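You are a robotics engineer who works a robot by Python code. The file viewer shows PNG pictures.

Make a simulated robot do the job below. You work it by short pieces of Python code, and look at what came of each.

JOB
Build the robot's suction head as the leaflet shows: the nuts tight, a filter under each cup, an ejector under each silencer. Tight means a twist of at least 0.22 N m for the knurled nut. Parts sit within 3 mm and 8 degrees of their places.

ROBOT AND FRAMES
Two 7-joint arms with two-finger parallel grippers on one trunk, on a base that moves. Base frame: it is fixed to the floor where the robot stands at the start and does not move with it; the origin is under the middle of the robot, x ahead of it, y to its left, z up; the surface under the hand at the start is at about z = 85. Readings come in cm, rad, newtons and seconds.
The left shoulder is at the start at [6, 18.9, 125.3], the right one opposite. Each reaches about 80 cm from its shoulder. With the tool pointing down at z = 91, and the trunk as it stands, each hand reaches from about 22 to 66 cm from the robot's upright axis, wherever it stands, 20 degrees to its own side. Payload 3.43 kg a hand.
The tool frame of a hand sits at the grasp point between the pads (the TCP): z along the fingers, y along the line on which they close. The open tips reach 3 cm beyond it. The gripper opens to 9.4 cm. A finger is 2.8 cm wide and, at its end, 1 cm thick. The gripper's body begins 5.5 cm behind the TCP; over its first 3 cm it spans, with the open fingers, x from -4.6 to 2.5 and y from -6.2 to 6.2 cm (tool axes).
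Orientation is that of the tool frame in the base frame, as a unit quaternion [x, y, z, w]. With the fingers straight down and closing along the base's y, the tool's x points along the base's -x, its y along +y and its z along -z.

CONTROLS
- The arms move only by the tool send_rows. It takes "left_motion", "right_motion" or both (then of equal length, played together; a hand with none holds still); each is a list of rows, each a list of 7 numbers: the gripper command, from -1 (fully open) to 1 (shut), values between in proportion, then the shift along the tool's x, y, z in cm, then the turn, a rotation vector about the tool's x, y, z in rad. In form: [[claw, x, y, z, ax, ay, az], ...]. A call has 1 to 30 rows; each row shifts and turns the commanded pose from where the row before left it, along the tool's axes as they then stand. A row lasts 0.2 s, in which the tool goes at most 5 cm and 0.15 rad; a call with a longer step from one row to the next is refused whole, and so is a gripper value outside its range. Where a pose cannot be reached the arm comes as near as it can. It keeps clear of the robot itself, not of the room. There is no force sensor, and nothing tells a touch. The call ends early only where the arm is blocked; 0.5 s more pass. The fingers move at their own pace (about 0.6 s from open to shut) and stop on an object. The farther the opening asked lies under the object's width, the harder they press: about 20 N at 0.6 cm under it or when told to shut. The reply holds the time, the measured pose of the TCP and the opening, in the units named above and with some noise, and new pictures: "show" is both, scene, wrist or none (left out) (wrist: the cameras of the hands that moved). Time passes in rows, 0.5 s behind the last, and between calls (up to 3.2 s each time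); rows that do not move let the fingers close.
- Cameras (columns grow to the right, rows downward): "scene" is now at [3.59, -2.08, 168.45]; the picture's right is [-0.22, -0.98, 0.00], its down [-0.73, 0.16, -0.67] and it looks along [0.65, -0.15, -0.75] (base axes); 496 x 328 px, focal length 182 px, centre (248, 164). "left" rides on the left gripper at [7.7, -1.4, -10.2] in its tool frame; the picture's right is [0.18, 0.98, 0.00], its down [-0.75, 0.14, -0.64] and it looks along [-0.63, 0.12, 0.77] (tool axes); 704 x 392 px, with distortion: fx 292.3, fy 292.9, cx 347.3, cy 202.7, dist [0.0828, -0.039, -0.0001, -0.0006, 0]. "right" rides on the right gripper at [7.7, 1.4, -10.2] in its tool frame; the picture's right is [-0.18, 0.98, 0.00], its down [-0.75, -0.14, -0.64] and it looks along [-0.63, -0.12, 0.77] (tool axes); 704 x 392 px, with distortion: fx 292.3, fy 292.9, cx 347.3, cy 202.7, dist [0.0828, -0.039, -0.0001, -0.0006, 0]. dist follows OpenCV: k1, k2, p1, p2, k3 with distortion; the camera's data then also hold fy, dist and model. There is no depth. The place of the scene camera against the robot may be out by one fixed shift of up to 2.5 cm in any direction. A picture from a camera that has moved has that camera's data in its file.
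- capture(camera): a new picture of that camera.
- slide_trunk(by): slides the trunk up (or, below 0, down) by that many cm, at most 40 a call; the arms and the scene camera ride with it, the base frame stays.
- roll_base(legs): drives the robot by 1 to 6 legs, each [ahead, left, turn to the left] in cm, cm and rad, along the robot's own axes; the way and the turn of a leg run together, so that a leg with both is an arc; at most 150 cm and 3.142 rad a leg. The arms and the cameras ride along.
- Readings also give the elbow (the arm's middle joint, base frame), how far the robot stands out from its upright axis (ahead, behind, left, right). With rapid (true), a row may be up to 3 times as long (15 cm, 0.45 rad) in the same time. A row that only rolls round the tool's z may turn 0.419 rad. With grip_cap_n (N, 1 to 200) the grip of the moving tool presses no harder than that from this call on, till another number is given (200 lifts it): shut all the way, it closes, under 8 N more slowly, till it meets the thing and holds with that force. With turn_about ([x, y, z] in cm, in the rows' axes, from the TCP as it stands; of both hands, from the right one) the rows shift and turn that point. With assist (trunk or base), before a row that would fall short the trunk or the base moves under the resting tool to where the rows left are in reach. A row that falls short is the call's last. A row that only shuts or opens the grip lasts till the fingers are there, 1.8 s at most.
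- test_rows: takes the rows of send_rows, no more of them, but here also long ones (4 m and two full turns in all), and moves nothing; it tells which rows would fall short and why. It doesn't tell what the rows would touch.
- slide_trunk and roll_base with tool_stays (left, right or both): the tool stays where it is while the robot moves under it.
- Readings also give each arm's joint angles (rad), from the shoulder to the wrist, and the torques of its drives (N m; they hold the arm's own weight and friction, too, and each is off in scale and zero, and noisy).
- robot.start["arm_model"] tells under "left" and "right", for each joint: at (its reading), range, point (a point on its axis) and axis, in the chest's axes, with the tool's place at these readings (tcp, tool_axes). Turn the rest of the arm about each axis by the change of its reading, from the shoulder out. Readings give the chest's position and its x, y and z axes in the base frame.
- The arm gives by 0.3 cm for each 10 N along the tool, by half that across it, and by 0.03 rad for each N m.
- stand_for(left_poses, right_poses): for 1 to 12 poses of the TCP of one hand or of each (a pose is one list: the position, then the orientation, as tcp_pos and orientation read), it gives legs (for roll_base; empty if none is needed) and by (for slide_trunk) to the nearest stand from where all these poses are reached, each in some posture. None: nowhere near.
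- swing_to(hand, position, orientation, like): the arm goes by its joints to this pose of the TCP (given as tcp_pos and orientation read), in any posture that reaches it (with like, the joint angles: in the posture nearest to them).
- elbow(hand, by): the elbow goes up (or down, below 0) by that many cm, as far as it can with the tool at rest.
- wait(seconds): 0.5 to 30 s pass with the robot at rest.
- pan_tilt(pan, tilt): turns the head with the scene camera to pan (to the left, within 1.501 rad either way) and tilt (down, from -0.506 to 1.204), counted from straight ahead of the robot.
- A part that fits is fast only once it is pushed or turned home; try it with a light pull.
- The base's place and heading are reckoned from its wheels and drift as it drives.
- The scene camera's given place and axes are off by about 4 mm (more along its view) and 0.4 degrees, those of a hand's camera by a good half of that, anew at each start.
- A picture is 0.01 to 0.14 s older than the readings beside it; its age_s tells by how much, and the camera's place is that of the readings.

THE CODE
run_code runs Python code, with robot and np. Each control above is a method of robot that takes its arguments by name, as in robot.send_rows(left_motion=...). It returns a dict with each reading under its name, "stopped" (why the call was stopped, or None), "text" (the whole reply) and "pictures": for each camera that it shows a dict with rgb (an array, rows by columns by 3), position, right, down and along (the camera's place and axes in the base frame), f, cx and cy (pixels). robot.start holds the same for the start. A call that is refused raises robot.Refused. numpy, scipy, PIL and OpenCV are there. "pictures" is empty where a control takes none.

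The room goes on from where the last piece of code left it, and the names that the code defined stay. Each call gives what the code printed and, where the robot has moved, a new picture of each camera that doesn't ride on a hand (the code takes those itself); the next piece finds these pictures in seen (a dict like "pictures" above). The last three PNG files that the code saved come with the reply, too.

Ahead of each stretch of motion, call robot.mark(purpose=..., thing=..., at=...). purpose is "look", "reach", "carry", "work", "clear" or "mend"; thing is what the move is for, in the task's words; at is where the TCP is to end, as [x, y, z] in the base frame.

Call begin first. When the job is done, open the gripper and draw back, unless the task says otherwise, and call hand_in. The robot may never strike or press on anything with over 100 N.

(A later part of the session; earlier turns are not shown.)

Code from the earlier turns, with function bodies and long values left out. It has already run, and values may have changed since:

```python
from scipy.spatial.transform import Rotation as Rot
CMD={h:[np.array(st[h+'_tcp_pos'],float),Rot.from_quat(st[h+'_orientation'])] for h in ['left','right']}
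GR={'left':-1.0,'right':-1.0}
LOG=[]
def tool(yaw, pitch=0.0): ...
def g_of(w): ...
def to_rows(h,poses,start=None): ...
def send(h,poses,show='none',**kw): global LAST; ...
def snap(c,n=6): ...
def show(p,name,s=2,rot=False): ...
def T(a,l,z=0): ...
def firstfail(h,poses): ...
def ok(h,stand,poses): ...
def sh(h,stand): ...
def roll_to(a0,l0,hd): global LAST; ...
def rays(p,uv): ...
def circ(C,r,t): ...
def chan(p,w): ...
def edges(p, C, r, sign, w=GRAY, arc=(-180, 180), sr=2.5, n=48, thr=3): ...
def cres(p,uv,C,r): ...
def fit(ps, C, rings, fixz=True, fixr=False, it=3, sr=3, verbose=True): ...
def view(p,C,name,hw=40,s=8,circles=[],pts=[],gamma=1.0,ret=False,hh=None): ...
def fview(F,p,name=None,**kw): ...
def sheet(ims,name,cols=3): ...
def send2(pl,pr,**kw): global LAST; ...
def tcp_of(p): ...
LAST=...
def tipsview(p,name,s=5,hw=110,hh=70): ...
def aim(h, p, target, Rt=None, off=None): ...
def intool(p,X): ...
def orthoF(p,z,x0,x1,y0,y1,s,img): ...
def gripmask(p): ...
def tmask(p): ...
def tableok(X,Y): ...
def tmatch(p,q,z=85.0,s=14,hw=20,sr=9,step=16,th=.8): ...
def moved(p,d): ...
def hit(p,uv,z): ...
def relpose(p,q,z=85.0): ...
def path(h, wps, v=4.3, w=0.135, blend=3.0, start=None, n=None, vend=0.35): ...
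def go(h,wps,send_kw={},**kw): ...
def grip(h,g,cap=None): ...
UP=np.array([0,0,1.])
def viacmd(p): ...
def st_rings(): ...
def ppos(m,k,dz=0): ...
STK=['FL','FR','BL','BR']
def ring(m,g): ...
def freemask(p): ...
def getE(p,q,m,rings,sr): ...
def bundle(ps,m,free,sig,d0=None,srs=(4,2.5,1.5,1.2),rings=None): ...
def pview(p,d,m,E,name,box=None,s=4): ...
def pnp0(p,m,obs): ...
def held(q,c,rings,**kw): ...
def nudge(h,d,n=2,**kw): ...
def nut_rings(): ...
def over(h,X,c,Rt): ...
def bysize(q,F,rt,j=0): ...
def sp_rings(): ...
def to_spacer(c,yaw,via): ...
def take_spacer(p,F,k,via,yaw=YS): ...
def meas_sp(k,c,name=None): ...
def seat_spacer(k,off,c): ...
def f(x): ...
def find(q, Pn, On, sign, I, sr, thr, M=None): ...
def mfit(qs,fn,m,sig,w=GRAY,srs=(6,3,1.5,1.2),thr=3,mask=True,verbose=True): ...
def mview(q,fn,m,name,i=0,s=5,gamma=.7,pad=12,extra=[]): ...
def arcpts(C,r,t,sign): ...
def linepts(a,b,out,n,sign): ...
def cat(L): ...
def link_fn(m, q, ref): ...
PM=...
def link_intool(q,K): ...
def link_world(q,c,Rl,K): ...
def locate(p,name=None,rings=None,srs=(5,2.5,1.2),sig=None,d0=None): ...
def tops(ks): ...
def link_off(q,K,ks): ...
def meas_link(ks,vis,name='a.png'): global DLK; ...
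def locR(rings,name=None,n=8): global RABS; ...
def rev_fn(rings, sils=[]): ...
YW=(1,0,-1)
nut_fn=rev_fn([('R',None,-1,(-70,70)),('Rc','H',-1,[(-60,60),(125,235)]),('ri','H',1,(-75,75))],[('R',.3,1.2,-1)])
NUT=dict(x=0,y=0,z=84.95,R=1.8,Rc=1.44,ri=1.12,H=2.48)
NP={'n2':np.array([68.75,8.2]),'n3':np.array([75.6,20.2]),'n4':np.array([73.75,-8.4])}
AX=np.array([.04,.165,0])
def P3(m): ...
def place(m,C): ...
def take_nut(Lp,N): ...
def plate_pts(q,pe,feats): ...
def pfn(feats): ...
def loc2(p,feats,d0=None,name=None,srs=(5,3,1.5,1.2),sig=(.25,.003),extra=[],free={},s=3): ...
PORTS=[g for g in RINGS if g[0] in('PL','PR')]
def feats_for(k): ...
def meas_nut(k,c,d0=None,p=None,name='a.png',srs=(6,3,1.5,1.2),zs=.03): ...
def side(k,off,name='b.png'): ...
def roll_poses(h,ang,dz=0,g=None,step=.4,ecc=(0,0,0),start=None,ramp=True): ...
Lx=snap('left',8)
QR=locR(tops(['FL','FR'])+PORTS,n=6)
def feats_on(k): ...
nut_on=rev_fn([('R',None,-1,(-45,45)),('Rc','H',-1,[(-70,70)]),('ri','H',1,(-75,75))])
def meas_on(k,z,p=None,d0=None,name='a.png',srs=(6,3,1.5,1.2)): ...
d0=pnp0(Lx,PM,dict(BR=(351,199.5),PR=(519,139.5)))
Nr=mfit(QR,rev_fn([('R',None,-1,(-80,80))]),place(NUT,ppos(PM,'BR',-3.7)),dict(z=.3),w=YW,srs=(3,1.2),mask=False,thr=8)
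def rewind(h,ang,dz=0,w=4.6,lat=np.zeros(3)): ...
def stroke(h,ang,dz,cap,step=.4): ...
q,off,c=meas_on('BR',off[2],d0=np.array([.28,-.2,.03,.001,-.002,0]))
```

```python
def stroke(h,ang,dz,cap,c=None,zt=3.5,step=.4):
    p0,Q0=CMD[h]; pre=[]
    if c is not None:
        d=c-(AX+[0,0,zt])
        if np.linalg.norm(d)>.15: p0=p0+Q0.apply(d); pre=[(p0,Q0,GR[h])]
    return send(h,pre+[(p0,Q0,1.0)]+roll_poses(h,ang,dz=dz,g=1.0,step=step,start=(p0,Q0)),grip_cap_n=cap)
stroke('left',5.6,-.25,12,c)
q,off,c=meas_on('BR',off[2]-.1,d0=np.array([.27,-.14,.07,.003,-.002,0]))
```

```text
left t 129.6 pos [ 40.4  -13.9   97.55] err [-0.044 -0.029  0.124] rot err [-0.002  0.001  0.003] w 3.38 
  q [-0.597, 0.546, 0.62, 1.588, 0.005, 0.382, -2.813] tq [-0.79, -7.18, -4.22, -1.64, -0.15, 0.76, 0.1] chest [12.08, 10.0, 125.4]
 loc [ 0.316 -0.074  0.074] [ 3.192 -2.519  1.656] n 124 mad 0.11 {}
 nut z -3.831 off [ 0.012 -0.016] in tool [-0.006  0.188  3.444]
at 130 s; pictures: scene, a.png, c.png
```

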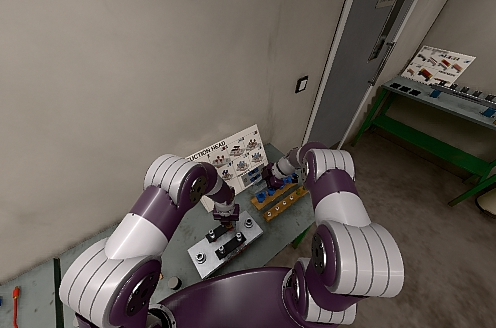

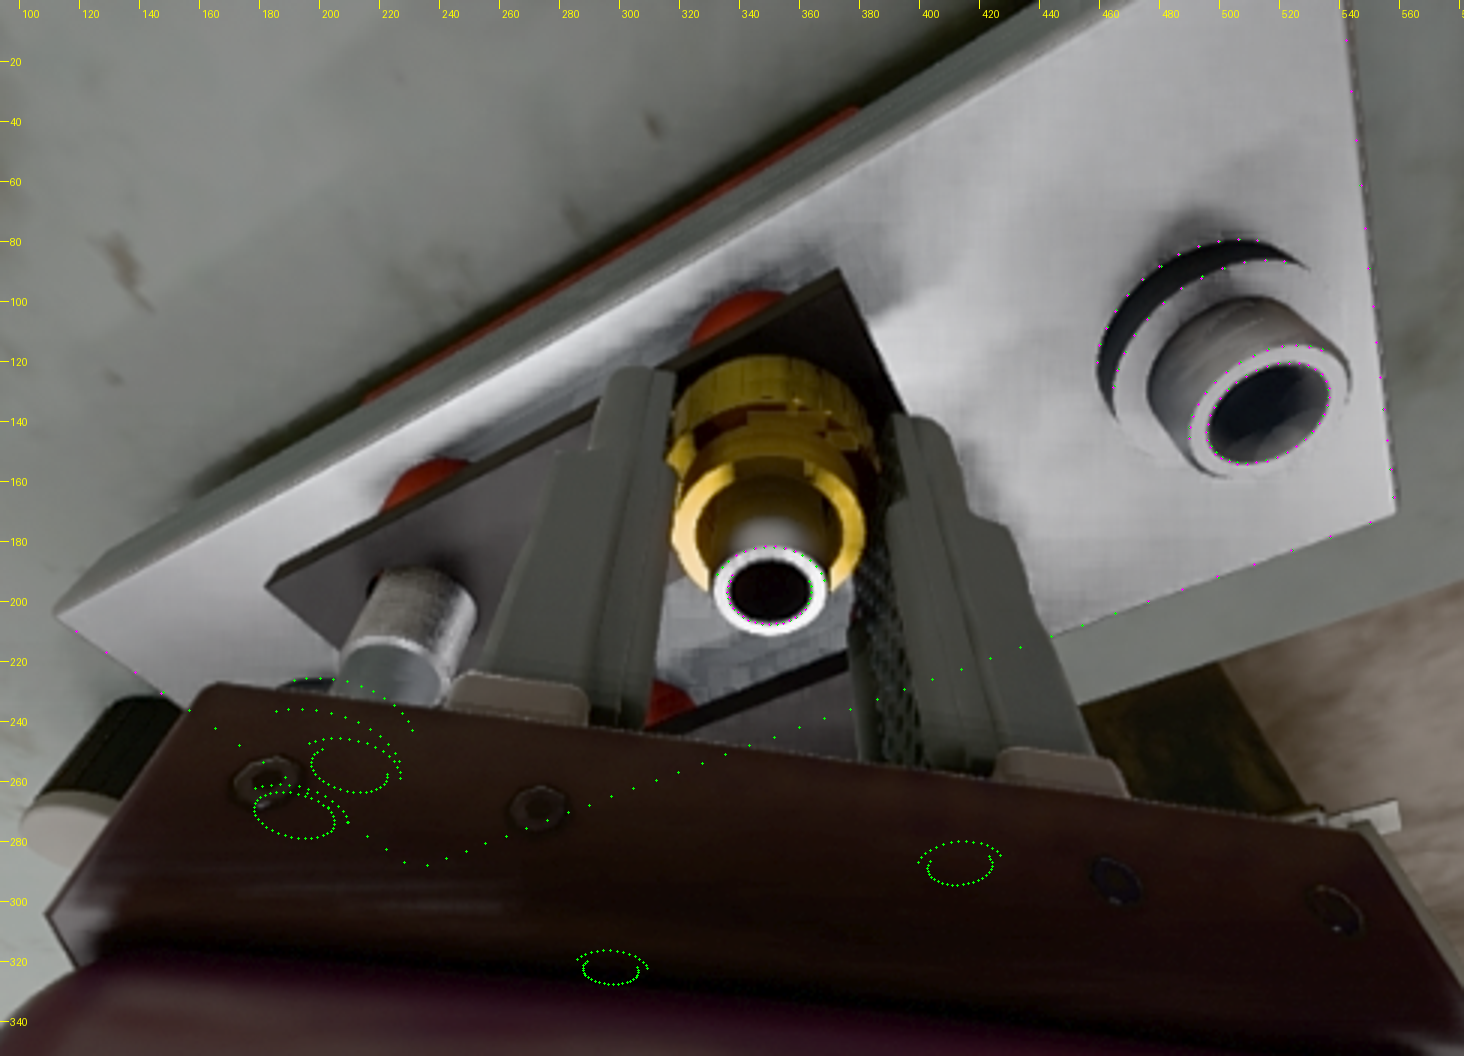

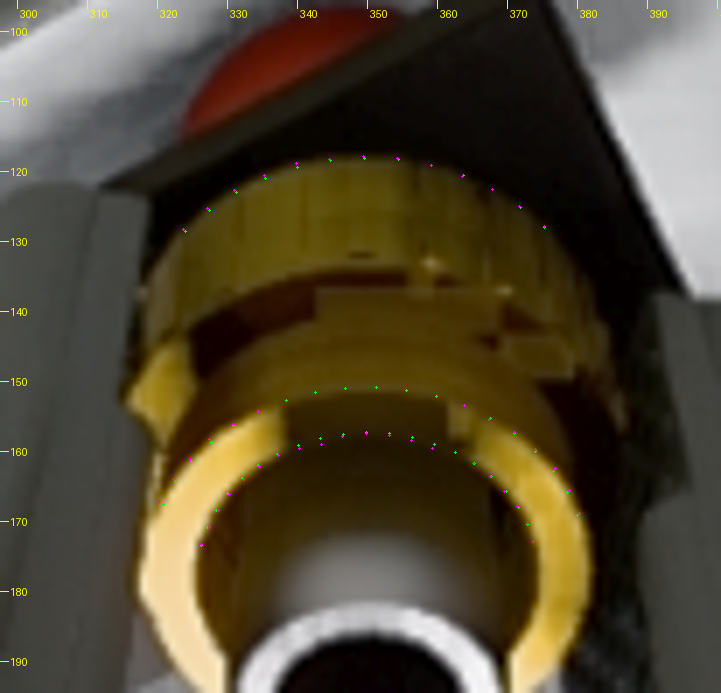

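```python
D0={'a':np.array([.2,-.13,.12,.001,-.002,.001]),'b':np.array([.3,-.1,.07,.003,-.002,.001])}
def cycle(k,z,c,ang=5.6,cap=12,back=5.6):
    rewind('left',back,dz=float(np.clip(3.5-c[2],-.1,.3)))
    q,off,c=meas_on(k,z,d0=D0['a'],name=None); D0['a']=q['d']
    stroke('left',ang,-.16*ang/5.6,cap,c)
    q,off,c=meas_on(k,z-.11*ang/5.6,d0=D0['b'] if ang>5 else None); D0['b']=q['d']
    return off[2],c
z=off[2]
for i in range(2):
    z,c=cycle('BR',z,c)
```

```text
left t 133.4 pos [ 40.42 -13.88  97.61] err [-0.024 -0.009  0.128] rot err [0.006 0.003 0.005] w 4.59 
  q [-0.599, 0.55, 0.62, 1.588, 0.003, 0.387, 2.791] tq [-0.65, -8.67, -5.22, -3.33, -0.24, 0.1, 0.14] chest [12.07, 10.02, 125.4]
 loc [ 0.325 -0.177  0.171] [ 0.478 -1.959  1.996] n 86 mad 0.11 {}
 nut z -3.852 off [-0.001 -0.012] in tool [0.112 0.068 3.411]
left t 137.7 pos [ 40.58 -14.02  97.47] err [ 0.041 -0.075  0.059] rot err [ 0.004 -0.002 -0.005] w 3.41 
  q [-0.599, 0.576, 0.616, 1.578, -0.002, 0.374, -2.815] tq [-0.47, -7.65, -4.71, -3.41, -0.37, 0.08, 0.26] chest [12.0, 9.99, 126.03]
 loc [ 0.282 -0.164  0.126] [ 5.124 -1.657  0.354] n 126 mad 0.10 {}
 nut z -3.963 off [ 0.009 -0.013] in tool [-0.021  0.192  3.416]
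left t 141.9 pos [ 40.52 -13.95  97.49] err [-0.019 -0.005 -0.005] rot err [0.001 0.001 0.001] w 4.63 
  q [-0.599, 0.567, 0.625, 1.574, 0.003, 0.377, 2.789] tq [-0.2, -8.7, -5.29, -3.22, -0.15, 0.05, 0.1] chest [12.04, 9.96, 126.03]
 loc [ 0.135 -0.151  0.125] [ 0.51  -1.754  3.263] n 89 mad 0.11 {}
 nut z -3.985 off [ 0.    -0.009] in tool [-0.04   0.113  3.547]
left t 146.0 pos [ 40.56 -13.91  97.4 ] err [0.021 0.035 0.065] rot err [-0.004 -0.003 -0.001] w 3.44 
  q [-0.6, 0.565, 0.63, 1.574, -0.005, 0.367, -2.805] tq [-2.06, -7.27, -4.22, -1.75, -0.06, 0.67, 0.14] chest [12.18, 10.1, 125.93]
 loc [ 0.27  -0.222  0.05 ] [ 4.179 -2.719  0.416] n 124 mad 0.13 {}
 nut z -4.108 off [ 0.008 -0.008] in tool [-0.062  0.187  3.57 ]
at 146 s; pictures: scene, a.png, c.png
```

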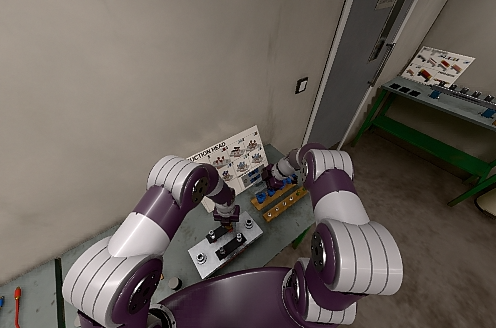

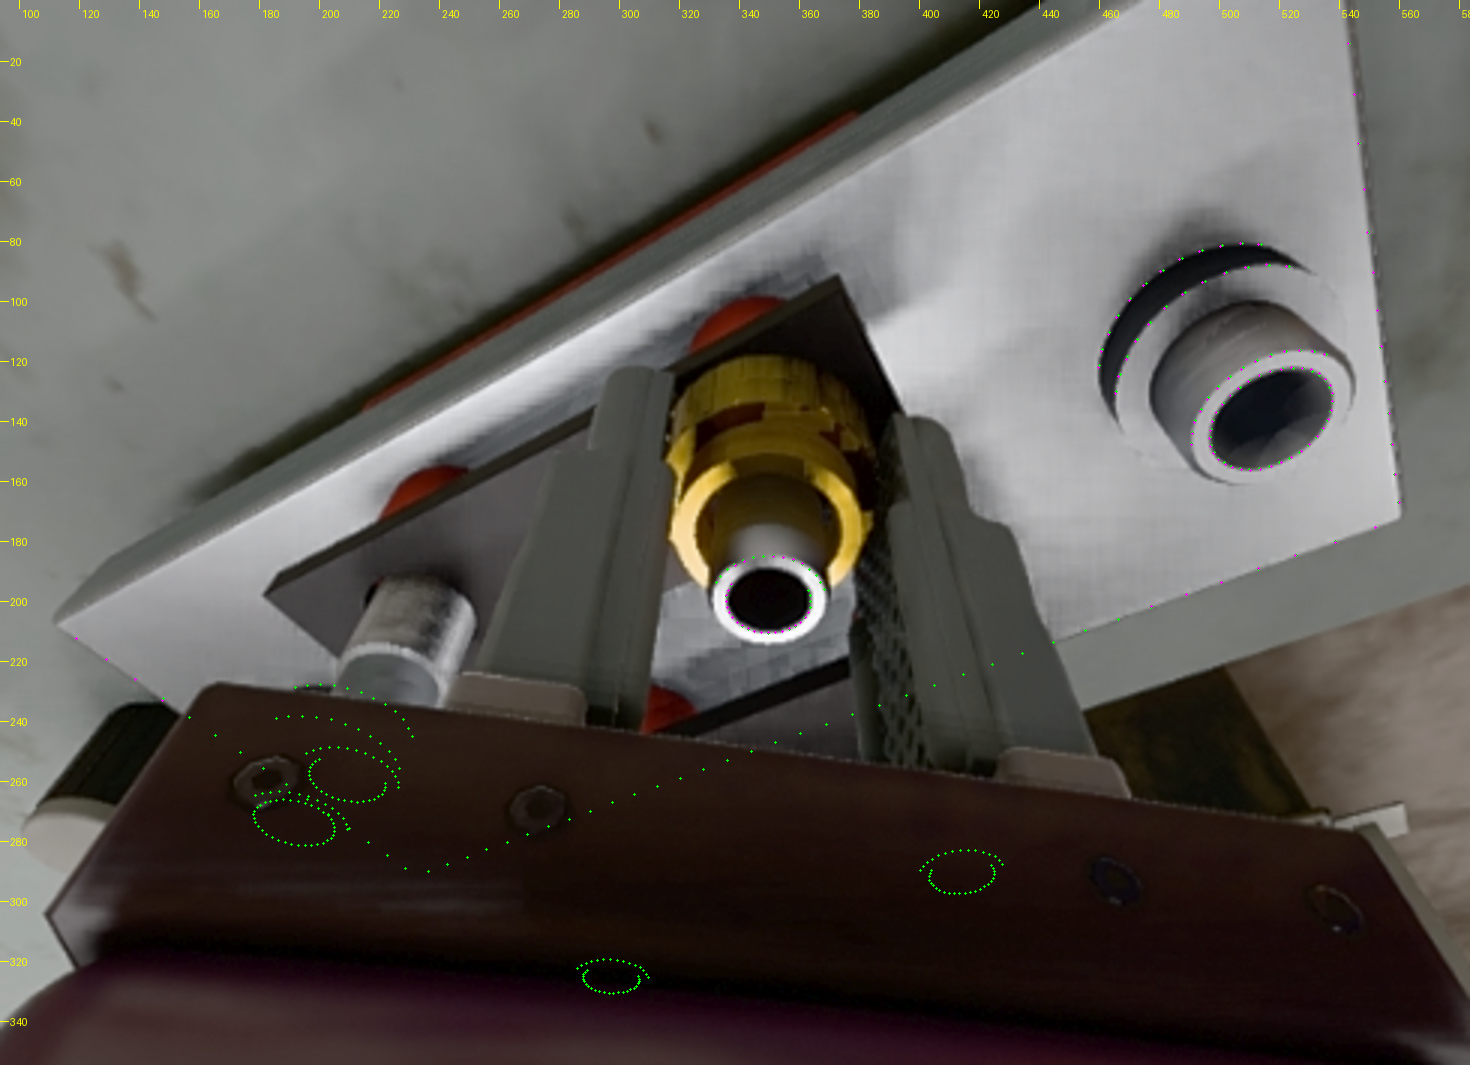

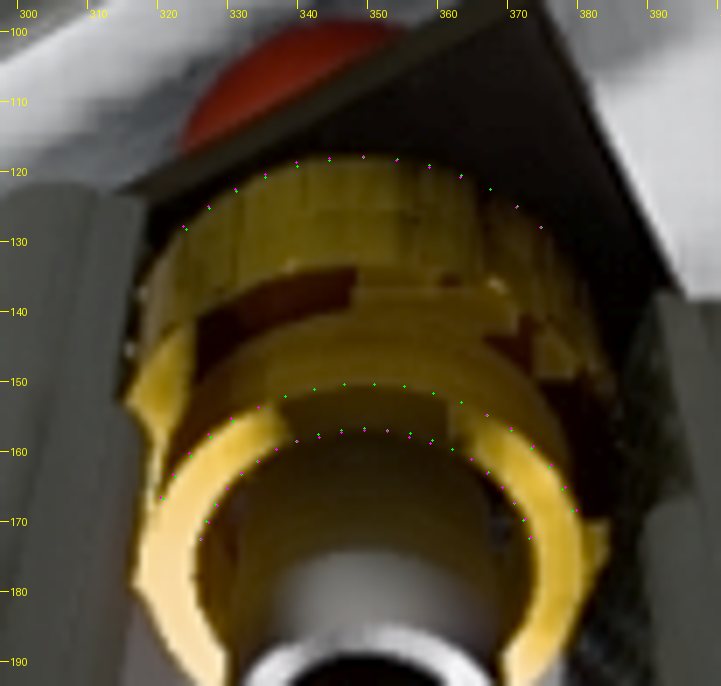

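```python
print('free q7 torque',np.mean([o['left_joint torques'][6] for h,_,_,o in LOG if h=='left']),np.std([o['left_joint torques'][6] for h,_,_,o in LOG if h=='left']))
z,c=cycle('BR',z,c)
```

```text
free q7 torque 0.164 0.054766637795145096
left t 149.8 pos [ 40.41 -13.92  97.27] err [-0.129  0.025  0.005] rot err [-0.    -0.006  0.002] w 4.57 
  q [-0.602, 0.567, 0.637, 1.567, -0.012, 0.367, 2.808] tq [-0.98, -8.67, -5.26, -3.28, -0.27, -0.02, 0.14] chest [12.19, 10.12, 126.0]
 loc [ 0.297 -0.006  0.047] [ 0.306 -1.931  3.809] n 89 mad 0.10 {}
 nut z -4.125 off [-0.004 -0.008] in tool [-0.002  0.146  3.389]
left t 154.1 pos [ 40.32 -13.8   97.25] err [-0.219  0.145  0.145] rot err [-0.001 -0.002 -0.001] w 3.42 
  q [-0.6, 0.569, 0.642, 1.56, -0.007, 0.368, -2.805] tq [-0.65, -9.03, -6.84, -5.59, -0.05, -0.77, 0.16] chest [12.2, 10.16, 126.0]
 loc [ 0.359 -0.155  0.116] [ 2.704 -1.971 -0.178] n 119 mad 0.19 {}
 nut z -4.193 off [ 0.003 -0.013] in tool [0.05  0.196 3.341]
at 154 s; pictures: scene, a.png, c.png
```

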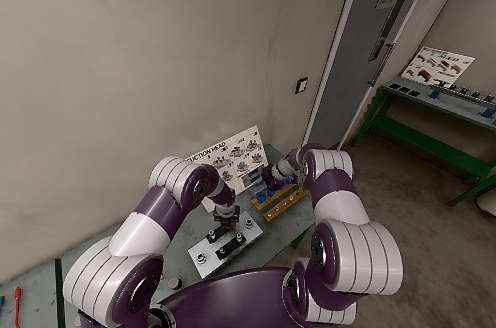

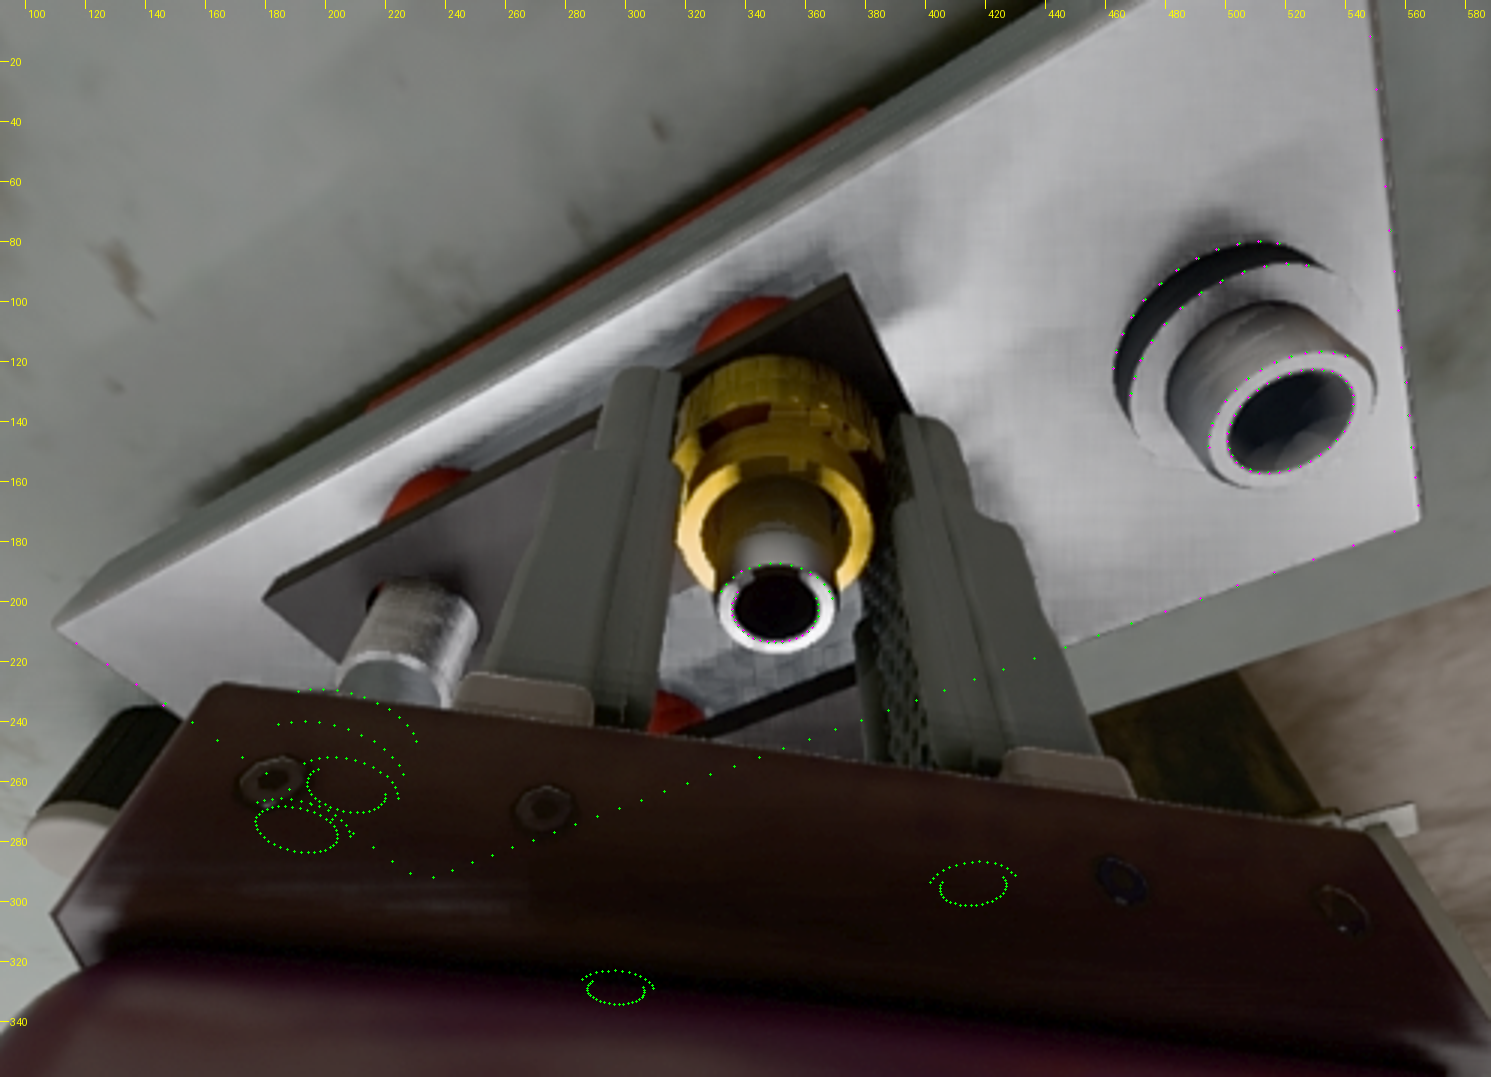

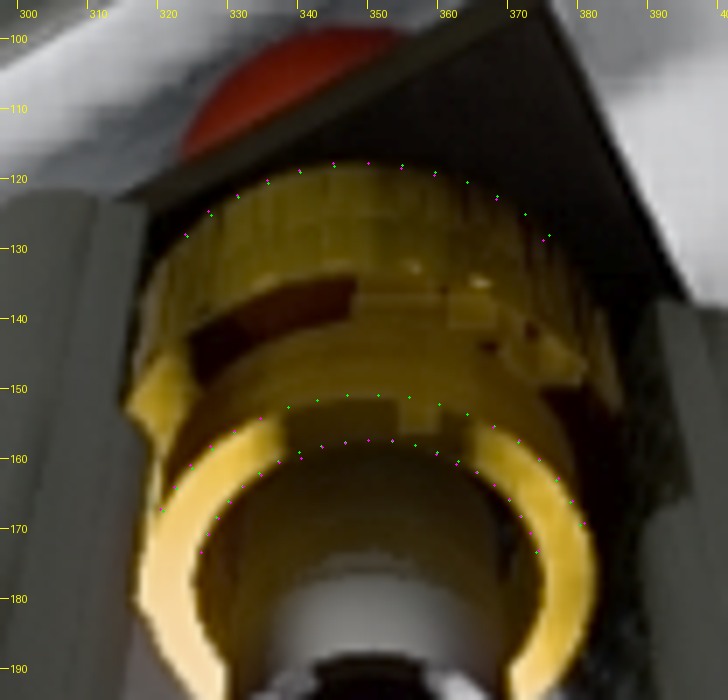

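```python
zb=[meas_on('BR',z,d0=D0['b'],name=None)[1][2] for i in range(2)]
rewind('left',2.8,dz=.15)
Lm=snap('left',8); q,off,c=meas_on('BR',z,Lm,d0=np.array([.2,-.1,.1,0,0,0]),name='b.png')
stroke('left',2.8,-.03,200,c,step=.35)
for i in range(2): q,off,c=meas_on('BR',z,d0=D0['b'],name=None)
```

```text
loc [ 0.358 -0.151  0.117] [ 2.457 -2.051 -0.136] n 119 mad 0.19 {}
 nut z -4.191 off [ 0.004 -0.013] in tool [0.051 0.195 3.338]
 loc [ 0.357 -0.154  0.118] [ 2.542 -2.108 -0.282] n 119 mad 0.20 {}
 nut z -4.193 off [ 0.004 -0.015] in tool [0.052 0.196 3.341]
left t 156.5 pos [ 40.45 -14.05  97.32] err [-0.089 -0.105  0.065] rot err [-0.     0.003  0.003] w 4.63 
  q [-0.599, 0.565, 0.642, 1.555, 0.002, 0.377, -0.009] tq [-0.66, -8.2, -5.12, -3.23, -0.12, 0.17, 0.15] chest [12.18, 10.11, 126.0]
 loc [0.079 0.017 0.047] [-3.259  4.368 -0.272] n 124 mad 0.12 {}
 nut z -4.176 off [-0.006  0.015] in tool [0.043 0.23  3.499]
left t 159.3 pos [ 40.42 -13.94  97.28] err [-0.119  0.005  0.055] rot err [0.005 0.002 0.006] w 3.55 
  q [-0.597, 0.569, 0.641, 1.557, 0.0, 0.379, -2.803] tq [-0.32, -8.53, -5.81, -5.03, -0.46, -0.26, 0.1] chest [12.14, 10.13, 126.0]
 loc [ 0.197 -0.078  0.099] [ 4.204 -0.739 -0.349] n 127 mad 0.11 {}
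 nut z -4.19 off [ 0.007 -0.01 ] in tool [0.002 0.197 3.458]
 loc [ 0.198 -0.077  0.099] [ 4.16  -0.721 -0.281] n 127 mad 0.11 {}
 nut z -4.191 off [ 0.007 -0.009] in tool [0.001 0.197 3.459]
at 159 s; pictures: scene, b.png, c.png
```

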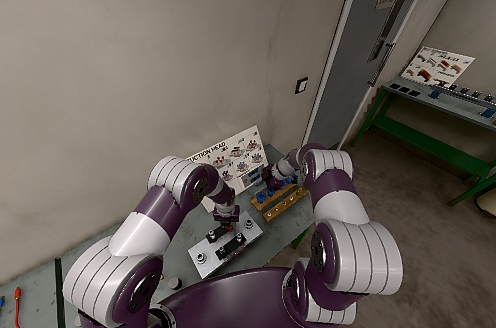

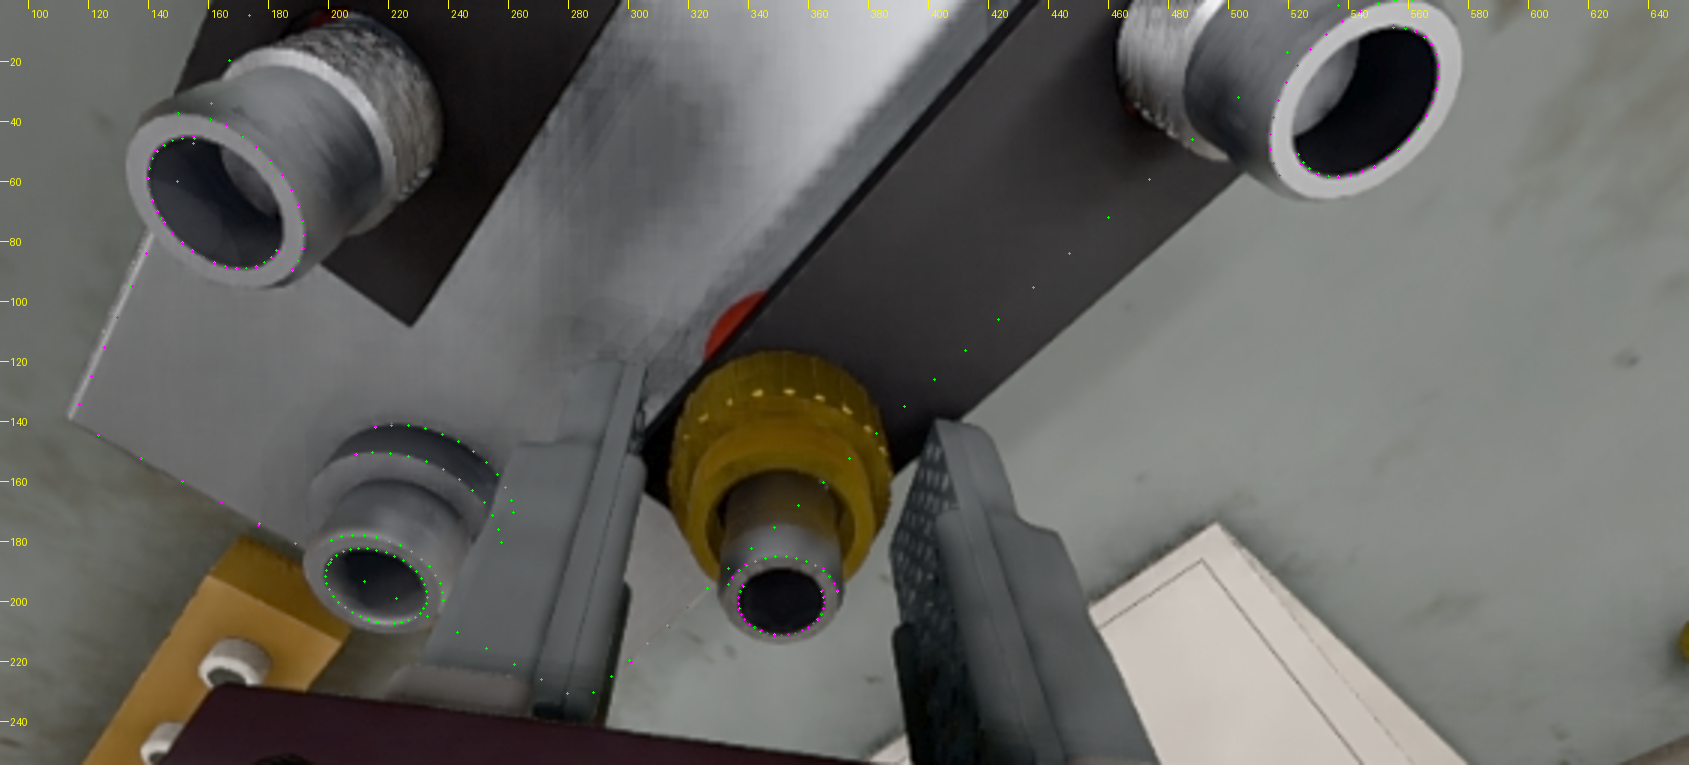

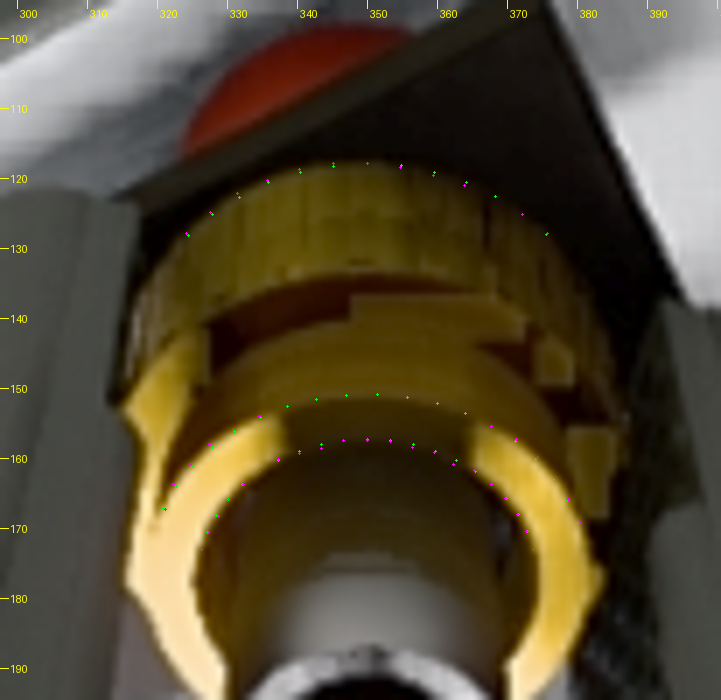

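```python
def twist(h,ang,n=3,reads=2):
    p0,Q0=CMD[h]; o=send(h,[(p0,Q0*Rot.from_rotvec([0,0,ang*(i+1)/n]),1.0) for i in range(n)])
    tq=[o[h+'_joint torques'][6]]
    for i in range(reads): o=robot.wait(seconds=.5); tq.append(o[h+'_joint torques'][6])
    print('  q7 torque',tq,'q7',o[h+'_joint angles'][6],'w',o[h+'_grip_width']); return tq
twist('left',.06)
```

```text
left t 160.3 pos [ 40.43 -13.95  97.28] err [-0.109 -0.005  0.055] rot err [ 0.006 -0.001  0.012] w 3.53 
  q [-0.6, 0.567, 0.641, 1.559, -0.009, 0.377, -2.847] tq [-1.78, -9.64, -6.21, -5.06, -0.28, -0.34, -0.17] chest [12.22, 10.12, 125.99]
  q7 torque [-0.17, -0.18, -0.06] q7 -2.85 w 3.54
at 161 s; pictures: scene
```

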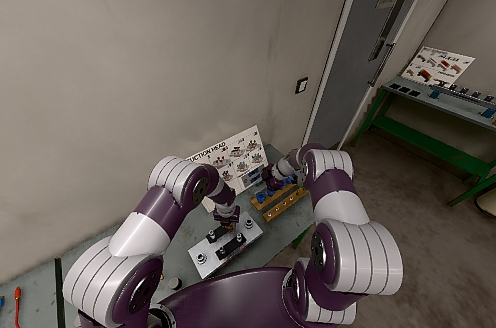

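```python
twist('left',.07,n=4,reads=1)
```

```text
left t 162.4 pos [ 40.42 -13.94  97.29] err [-0.119  0.005  0.065] rot err [0.    0.    0.006] w 3.54 
  q [-0.6, 0.565, 0.642, 1.562, -0.009, 0.372, -2.923] tq [-1.22, -8.44, -5.87, -4.45, -0.17, -0.25, -0.04] chest [12.23, 10.15, 126.0]
  q7 torque [-0.04, -0.08] q7 -2.927 w 3.53
at 163 s; pictures: scene
```

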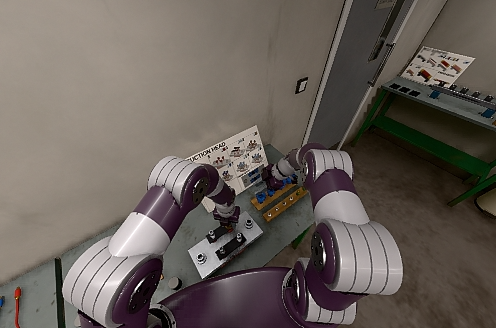

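```python
def yaw_now(h): 
    b=LAST['robot x, y, heading'][2]; q=LAST[h+'_joint angles']; y=(CMD[h][1]*tool(0).inv()).as_rotvec()[2]
    est=b+(q[0]+q[6]+q[4]*np.cos(q[5]) if h=='left' else 0)
    return y+2*np.pi*np.round((est-y)/(2*np.pi))
def ypath(h,wps,**kw):
    # wps: (pos, yaw (unwrapped), grip); long turns are split
    p0=CMD[h][0]; y0=kw.pop('y0',None); y0=yaw_now(h) if y0 is None else y0; g0=GR[h]; out=[]; bl=[]; blend=kw.pop('blend')
    for i,(p,y,g) in enumerate(wps):
        p=np.array(p,float); y=y0 if y is None else y; g=g0 if g is None else g; n=int(abs(y-y0)//2.9)+1
        for j in range(1,n+1):
            out.append((p0+(p-p0)*j/n,tool(y0+(y-y0)*j/n),g0+(g-g0)*j/n)); bl.append(blend[min(i,len(blend)-1)] if j==n else 1)
        p0,y0,g0=p,y,g
    return path(h,out,blend=bl,**dict(dict(w=.33),**kw))
def run(h,pp,**kw):
    r=robot.test_rows(**{h+'_motion':to_rows(h,pp[:30])})
    if 'every row' not in r['text']: print(r['text']); raise RuntimeError('not in reach')
    return send(h,pp,**kw)
def to_nut(xy,yaw,via):
    robot.mark(purpose='clear',thing='knurled nut',at=(CMD['left'][0]+7*UP).tolist())
    grip('left',g_of(4.8)); y0=yaw_now('left'); print('yaw now',y0)
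    c=np.r_[xy,93.5]
    robot.mark(purpose='reach',thing='knurled nut',at=[c[0],c[1],88.5])
    pp=ypath('left',[(CMD['left'][0]+UP*7,y0+.3,None),(via,y0+(yaw-y0)*.6,g_of(5.6)),(c,yaw,g_of(5.6))],blend=[2,6]); print(len(pp))
    run('left',pp)
    Lp=snap('left',8); show(Lp,'a.png')
    N=mfit(Lp,nut_fn,dict(NUT,x=c[0],y=c[1]),dict(x=.5,y=.5,z=.15),w=YW,srs=(10,5,2,1.2)); mview(Lp,nut_fn,N,'b.png',s=8); print(intool(Lp,P3(N))); return Lp,N
Lp,N=to_nut(NP['n3'],.3,T(54,15,103))
QR=locR(tops(STK)+PORTS); view(QR,ppos(PM,'BR',-2),'c.png',hw=50,s=8,circles=[(ppos(PM,'BR',-4.19),1.8),(ppos(PM,'BR',-4.19+2.48),1.44)]);
```

```text
left t 163.8 pos [ 40.39 -13.93  97.25] err [-0.149  0.015  0.025] rot err [ 0.002 -0.001  0.003] w 4.83 
  q [-0.6, 0.567, 0.642, 1.56, -0.005, 0.374, -2.93] tq [-0.26, -8.58, -5.48, -3.56, -0.13, 0.21, 0.13] chest [12.18, 10.11, 126.0]
yaw now -4.179999999999999
17
Traceback (most recent call last):
  File "code83", line 28, in <module>
    Lp,N=to_nut(NP['n3'],.3,T(54,15,103))
         ~~~~~~^^^^^^^^^^^^^^^^^^^^^^^^^^
  File "code83", line 25, in to_nut
    run('left',pp)
    ~~~^^^^^^^^^^^
  File "code83", line 18, in run
    return send(h,pp,**kw)
  File "code5", line 33, in send
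    out=robot.send_rows(**{h+'_motion':rows},show=show,**kw) if show!='none' else robot.send_rows(**{h+'_motion':rows},**kw)
                                                                                  ~~~~~~~~~~~~~~~^^^^^^^^^^^^^^^^^^^^^^^^^^^
Refused: row 3 steps farther than a row can; nothing moved
at 164 s; pictures: scene
```

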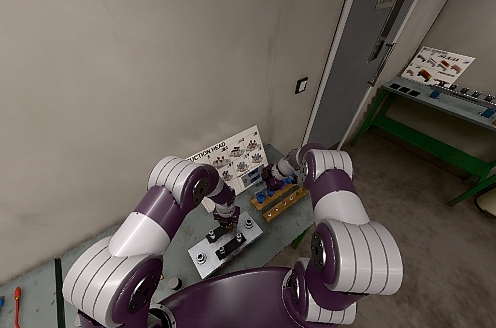

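```python
def ypath(h,wps,**kw):
    p0=CMD[h][0]; y0=kw.pop('y0',None); y0=yaw_now(h) if y0 is None else y0; g0=GR[h]; out=[]; bl=[]; blend=kw.pop('blend')
    for i,(p,y,g) in enumerate(wps):
        p=np.array(p,float); y=y0 if y is None else y; g=g0 if g is None else g; n=int(abs(y-y0)//2.9)+1
        for j in range(1,n+1):
            out.append((p0+(p-p0)*j/n,tool(y0+(y-y0)*j/n),g0+(g-g0)*j/n)); bl.append(blend[min(i,len(blend)-1)] if j==n else 1)
        p0,y0,g0=p,y,g
    return path(h,out,blend=bl,**dict(dict(w=.146),**kw))
def to_nut(xy,yaw,via,release=True):
    if release:
        robot.mark(purpose='clear',thing='knurled nut',at=(CMD['left'][0]+7*UP).tolist())
        grip('left',g_of(4.8))
    y0=yaw_now('left'); print('yaw now',y0)
    c=np.r_[xy,93.5]
    robot.mark(purpose='reach',thing='knurled nut',at=[c[0],c[1],88.5])
    y1=y0+np.clip(yaw-y0,-.3,.3)
    pp=ypath('left',[(CMD['left'][0]+UP*7,y1,None),(via,y1+(yaw-y1)*.5,g_of(5.6)),(c,yaw,g_of(5.6))],blend=[2,6]); print(len(pp))
    run('left',pp)
    Lp=snap('left',8); show(Lp,'a.png')
    N=mfit(Lp,nut_fn,dict(NUT,x=c[0],y=c[1]),dict(x=.5,y=.5,z=.15),w=YW,srs=(10,5,2,1.2)); mview(Lp,nut_fn,N,'b.png',s=8); print(intool(Lp,P3(N))); return Lp,N
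Lp,N=to_nut(NP['n3'],-1.4,T(54,15,103),release=False)
QR=locR(tops(STK)+PORTS); view(QR,ppos(PM,'BR',-2),'c.png',hw=50,s=8,circles=[(ppos(PM,'BR',-4.19),1.8),(ppos(PM,'BR',-4.19+2.48),1.44)]);
```

```text
yaw now -4.179999999999999
21
left t 169.1 pos [75.3  19.94 93.47] err [-0.3  -0.26 -0.03] rot err [ 0.002 -0.001  0.001] w 5.58 
  q [0.6, 0.92, 0.476, 1.143, -0.002, 0.602, -1.356] tq [-0.95, -10.65, -6.1, -4.7, -0.19, 0.18, 0.16] chest [12.15, 10.25, 125.35]
 mfit {'x': 75.549, 'y': 19.952, 'z': 84.838} n 88 mad 0.20
[0.023 0.363 8.593]
[(255, 0.18)]
 corr [0.014 0.041 0.027] [-0.681  0.159 -0.163]
at 169 s; pictures: scene, a.png, b.png, c.png
```

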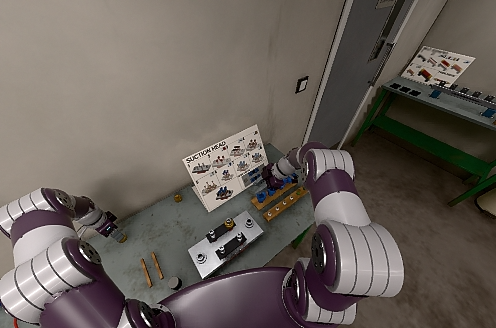

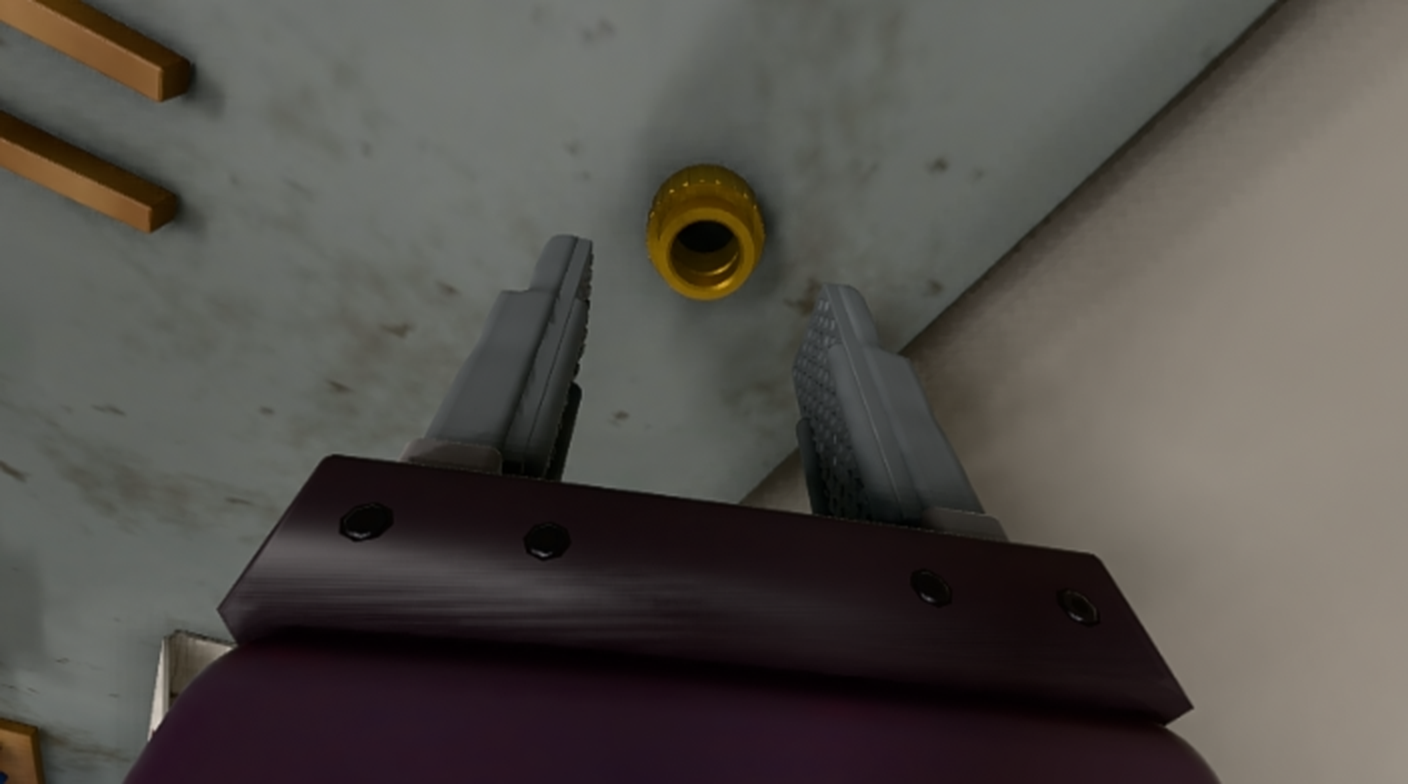

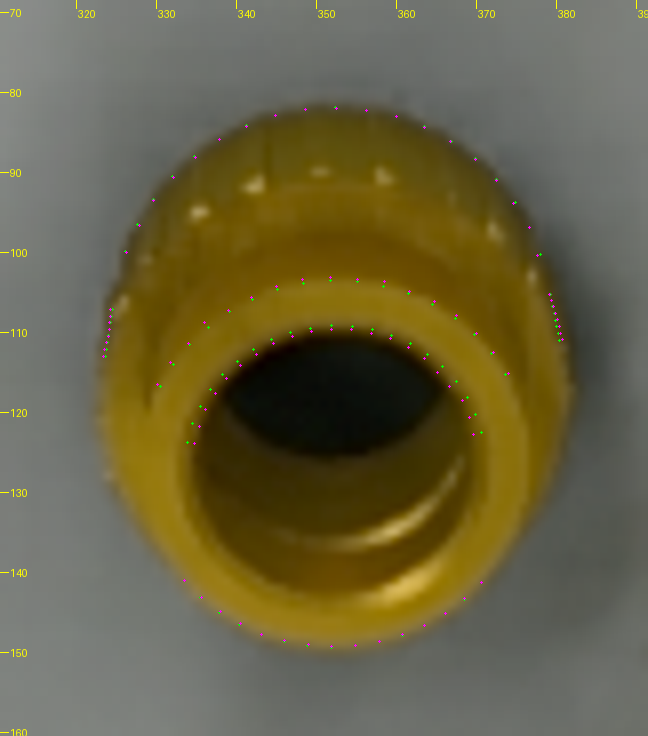

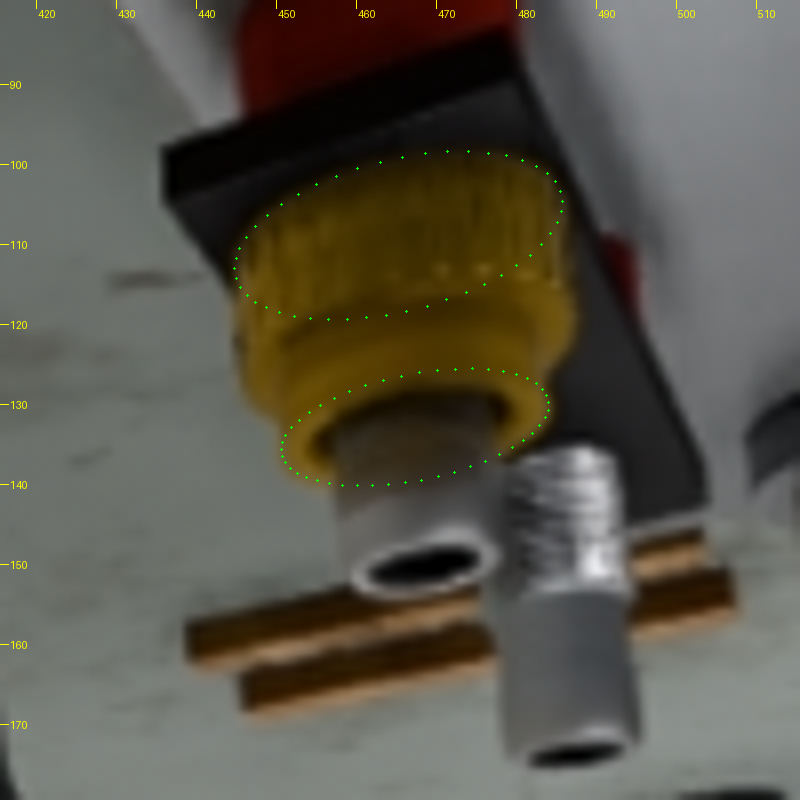

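```python
AX=np.array([.01,.17,0])
BIASN=np.array([.1,-.08,.2])
def carry_nut(k,c,yaw,via):
    hv=ppos(PM,k)+UP*.8-tool(yaw).apply(c)-BIASN; y0=yaw_now('left')
    robot.mark(purpose='carry',thing='knurled nut',at=(hv-UP*4.4).tolist())
    pp=ypath('left',[(CMD['left'][0]+7*UP,y0+np.clip(yaw-y0,-.3,.3),None),(np.r_[via[:2],hv[2]+2.5],y0+(yaw-y0)*.62,None),(hv+UP*1.5,yaw,None),(hv,None,None)],blend=[3,7,3]); print(len(pp))
    run('left',pp)
    return meas_nut(k,c,D0['a'])
cN=take_nut(Lp,N)
q,off,cN=carry_nut('FR',cN,1.37,T(46,9))
```

```text
left t 170.6 pos [75.68 20.04 88.58] err [-0.094 -0.223  0.123] rot err [-0.001 -0.002  0.001] w 4.79 
  q [0.606, 1.075, 0.463, 1.038, 0.002, 0.565, -1.365] tq [-0.68, -10.9, -5.72, -4.77, -0.2, 0.18, 0.1] chest [12.15, 10.24, 125.35]
 mfit {'x': 75.619, 'y': 20.179, 'z': 84.976} n 76 mad 0.27
[-0.036 -0.064  3.596]
left t 171.6 pos [75.7  20.09 88.62] err [-0.074 -0.173  0.163] rot err [-0.002  0.001  0.001] w 3.57 
  q [0.607, 1.075, 0.461, 1.037, 0.003, 0.569, -1.367] tq [-0.42, -11.12, -5.73, -4.05, -0.2, 0.33, 0.2] chest [12.16, 10.24, 125.35]
 mfit {'x': 75.882, 'y': 20.24, 'z': 84.985} n 41 mad 0.29
[-0.068  0.189  3.632]
22
left t 177.0 pos [ 33.1  -12.5  102.36] err [-0.184 -0.092  0.026] rot err [-0.001  0.004 -0.   ] w 3.57 
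  q [-0.784, 0.333, 0.661, 1.731, 0.009, 0.415, 2.786] tq [-0.63, -7.27, -5.29, -3.71, -0.2, 0.14, 0.22] chest [12.02, 10.02, 125.42]
 loc [ 0.217 -0.11  -0.088] [ 2.656 -5.91   1.204] n 63 mad 0.10 {}
 nut in tool [-0.053  0.171  3.626] off [ 0.071 -0.153  0.624] stem in tool [-0.188  0.272  3.625]
at 177 s; pictures: scene, b.png, a.png
```

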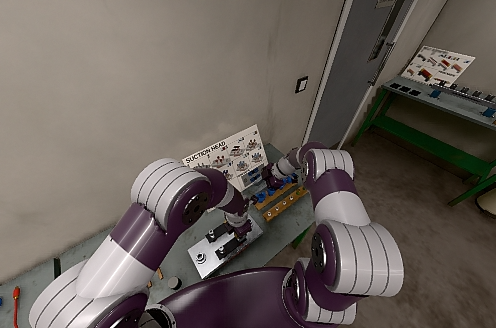

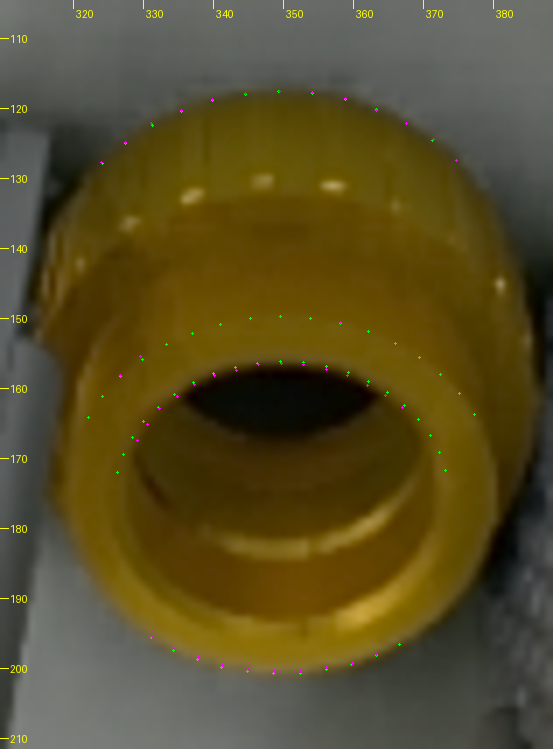

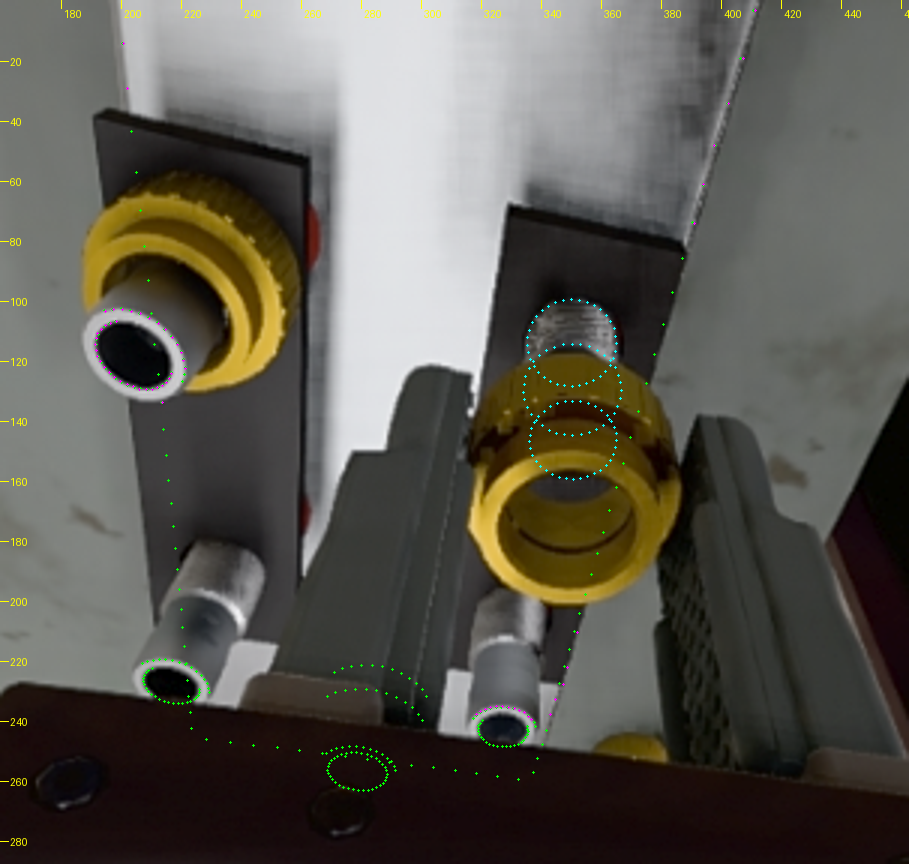

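```python
def lower_nut(k,off,c,d0):
    for i in range(2):
        if np.linalg.norm(off[:2])<.18: break
        nudge('left',[-off[0],-off[1],min(0,.4-off[2])]); q,off,c=meas_nut(k,c,d0); d0=q['d']
    assert np.linalg.norm(off[:2])<.2
    p0=CMD['left'][0]; lat=np.array([-off[0],-off[1],0])
    go('left',[(p0+lat-UP*min(.3,off[2]-.15),None,None),(p0+lat+UP*(-3.78-off[2]),None,None)],v=1.2,blend=.1)
    return meas_on(k,-3.6,d0=d0)
q,off,c=lower_nut('FR',off,cN,q['d'])
```

```text
left t 178.5 pos [ 33.17 -12.35  98.03] err [-0.042 -0.094  0.1  ] rot err [-0.004  0.007 -0.002] w 3.6 
  q [-0.778, 0.431, 0.71, 1.684, 0.024, 0.311, 2.765] tq [1.93, -6.38, -3.86, -1.52, -0.39, 0.85, 0.15] chest [11.98, 10.08, 125.44]
 loc [ 0.191 -0.168 -0.079] [ 1.065 -8.263  0.297] n 80 mad 0.10 {}
 nut z -3.571 off [ 0.009 -0.012] in tool [0.018 0.191 3.679]
at 179 s; pictures: scene, a.png, c.png
```

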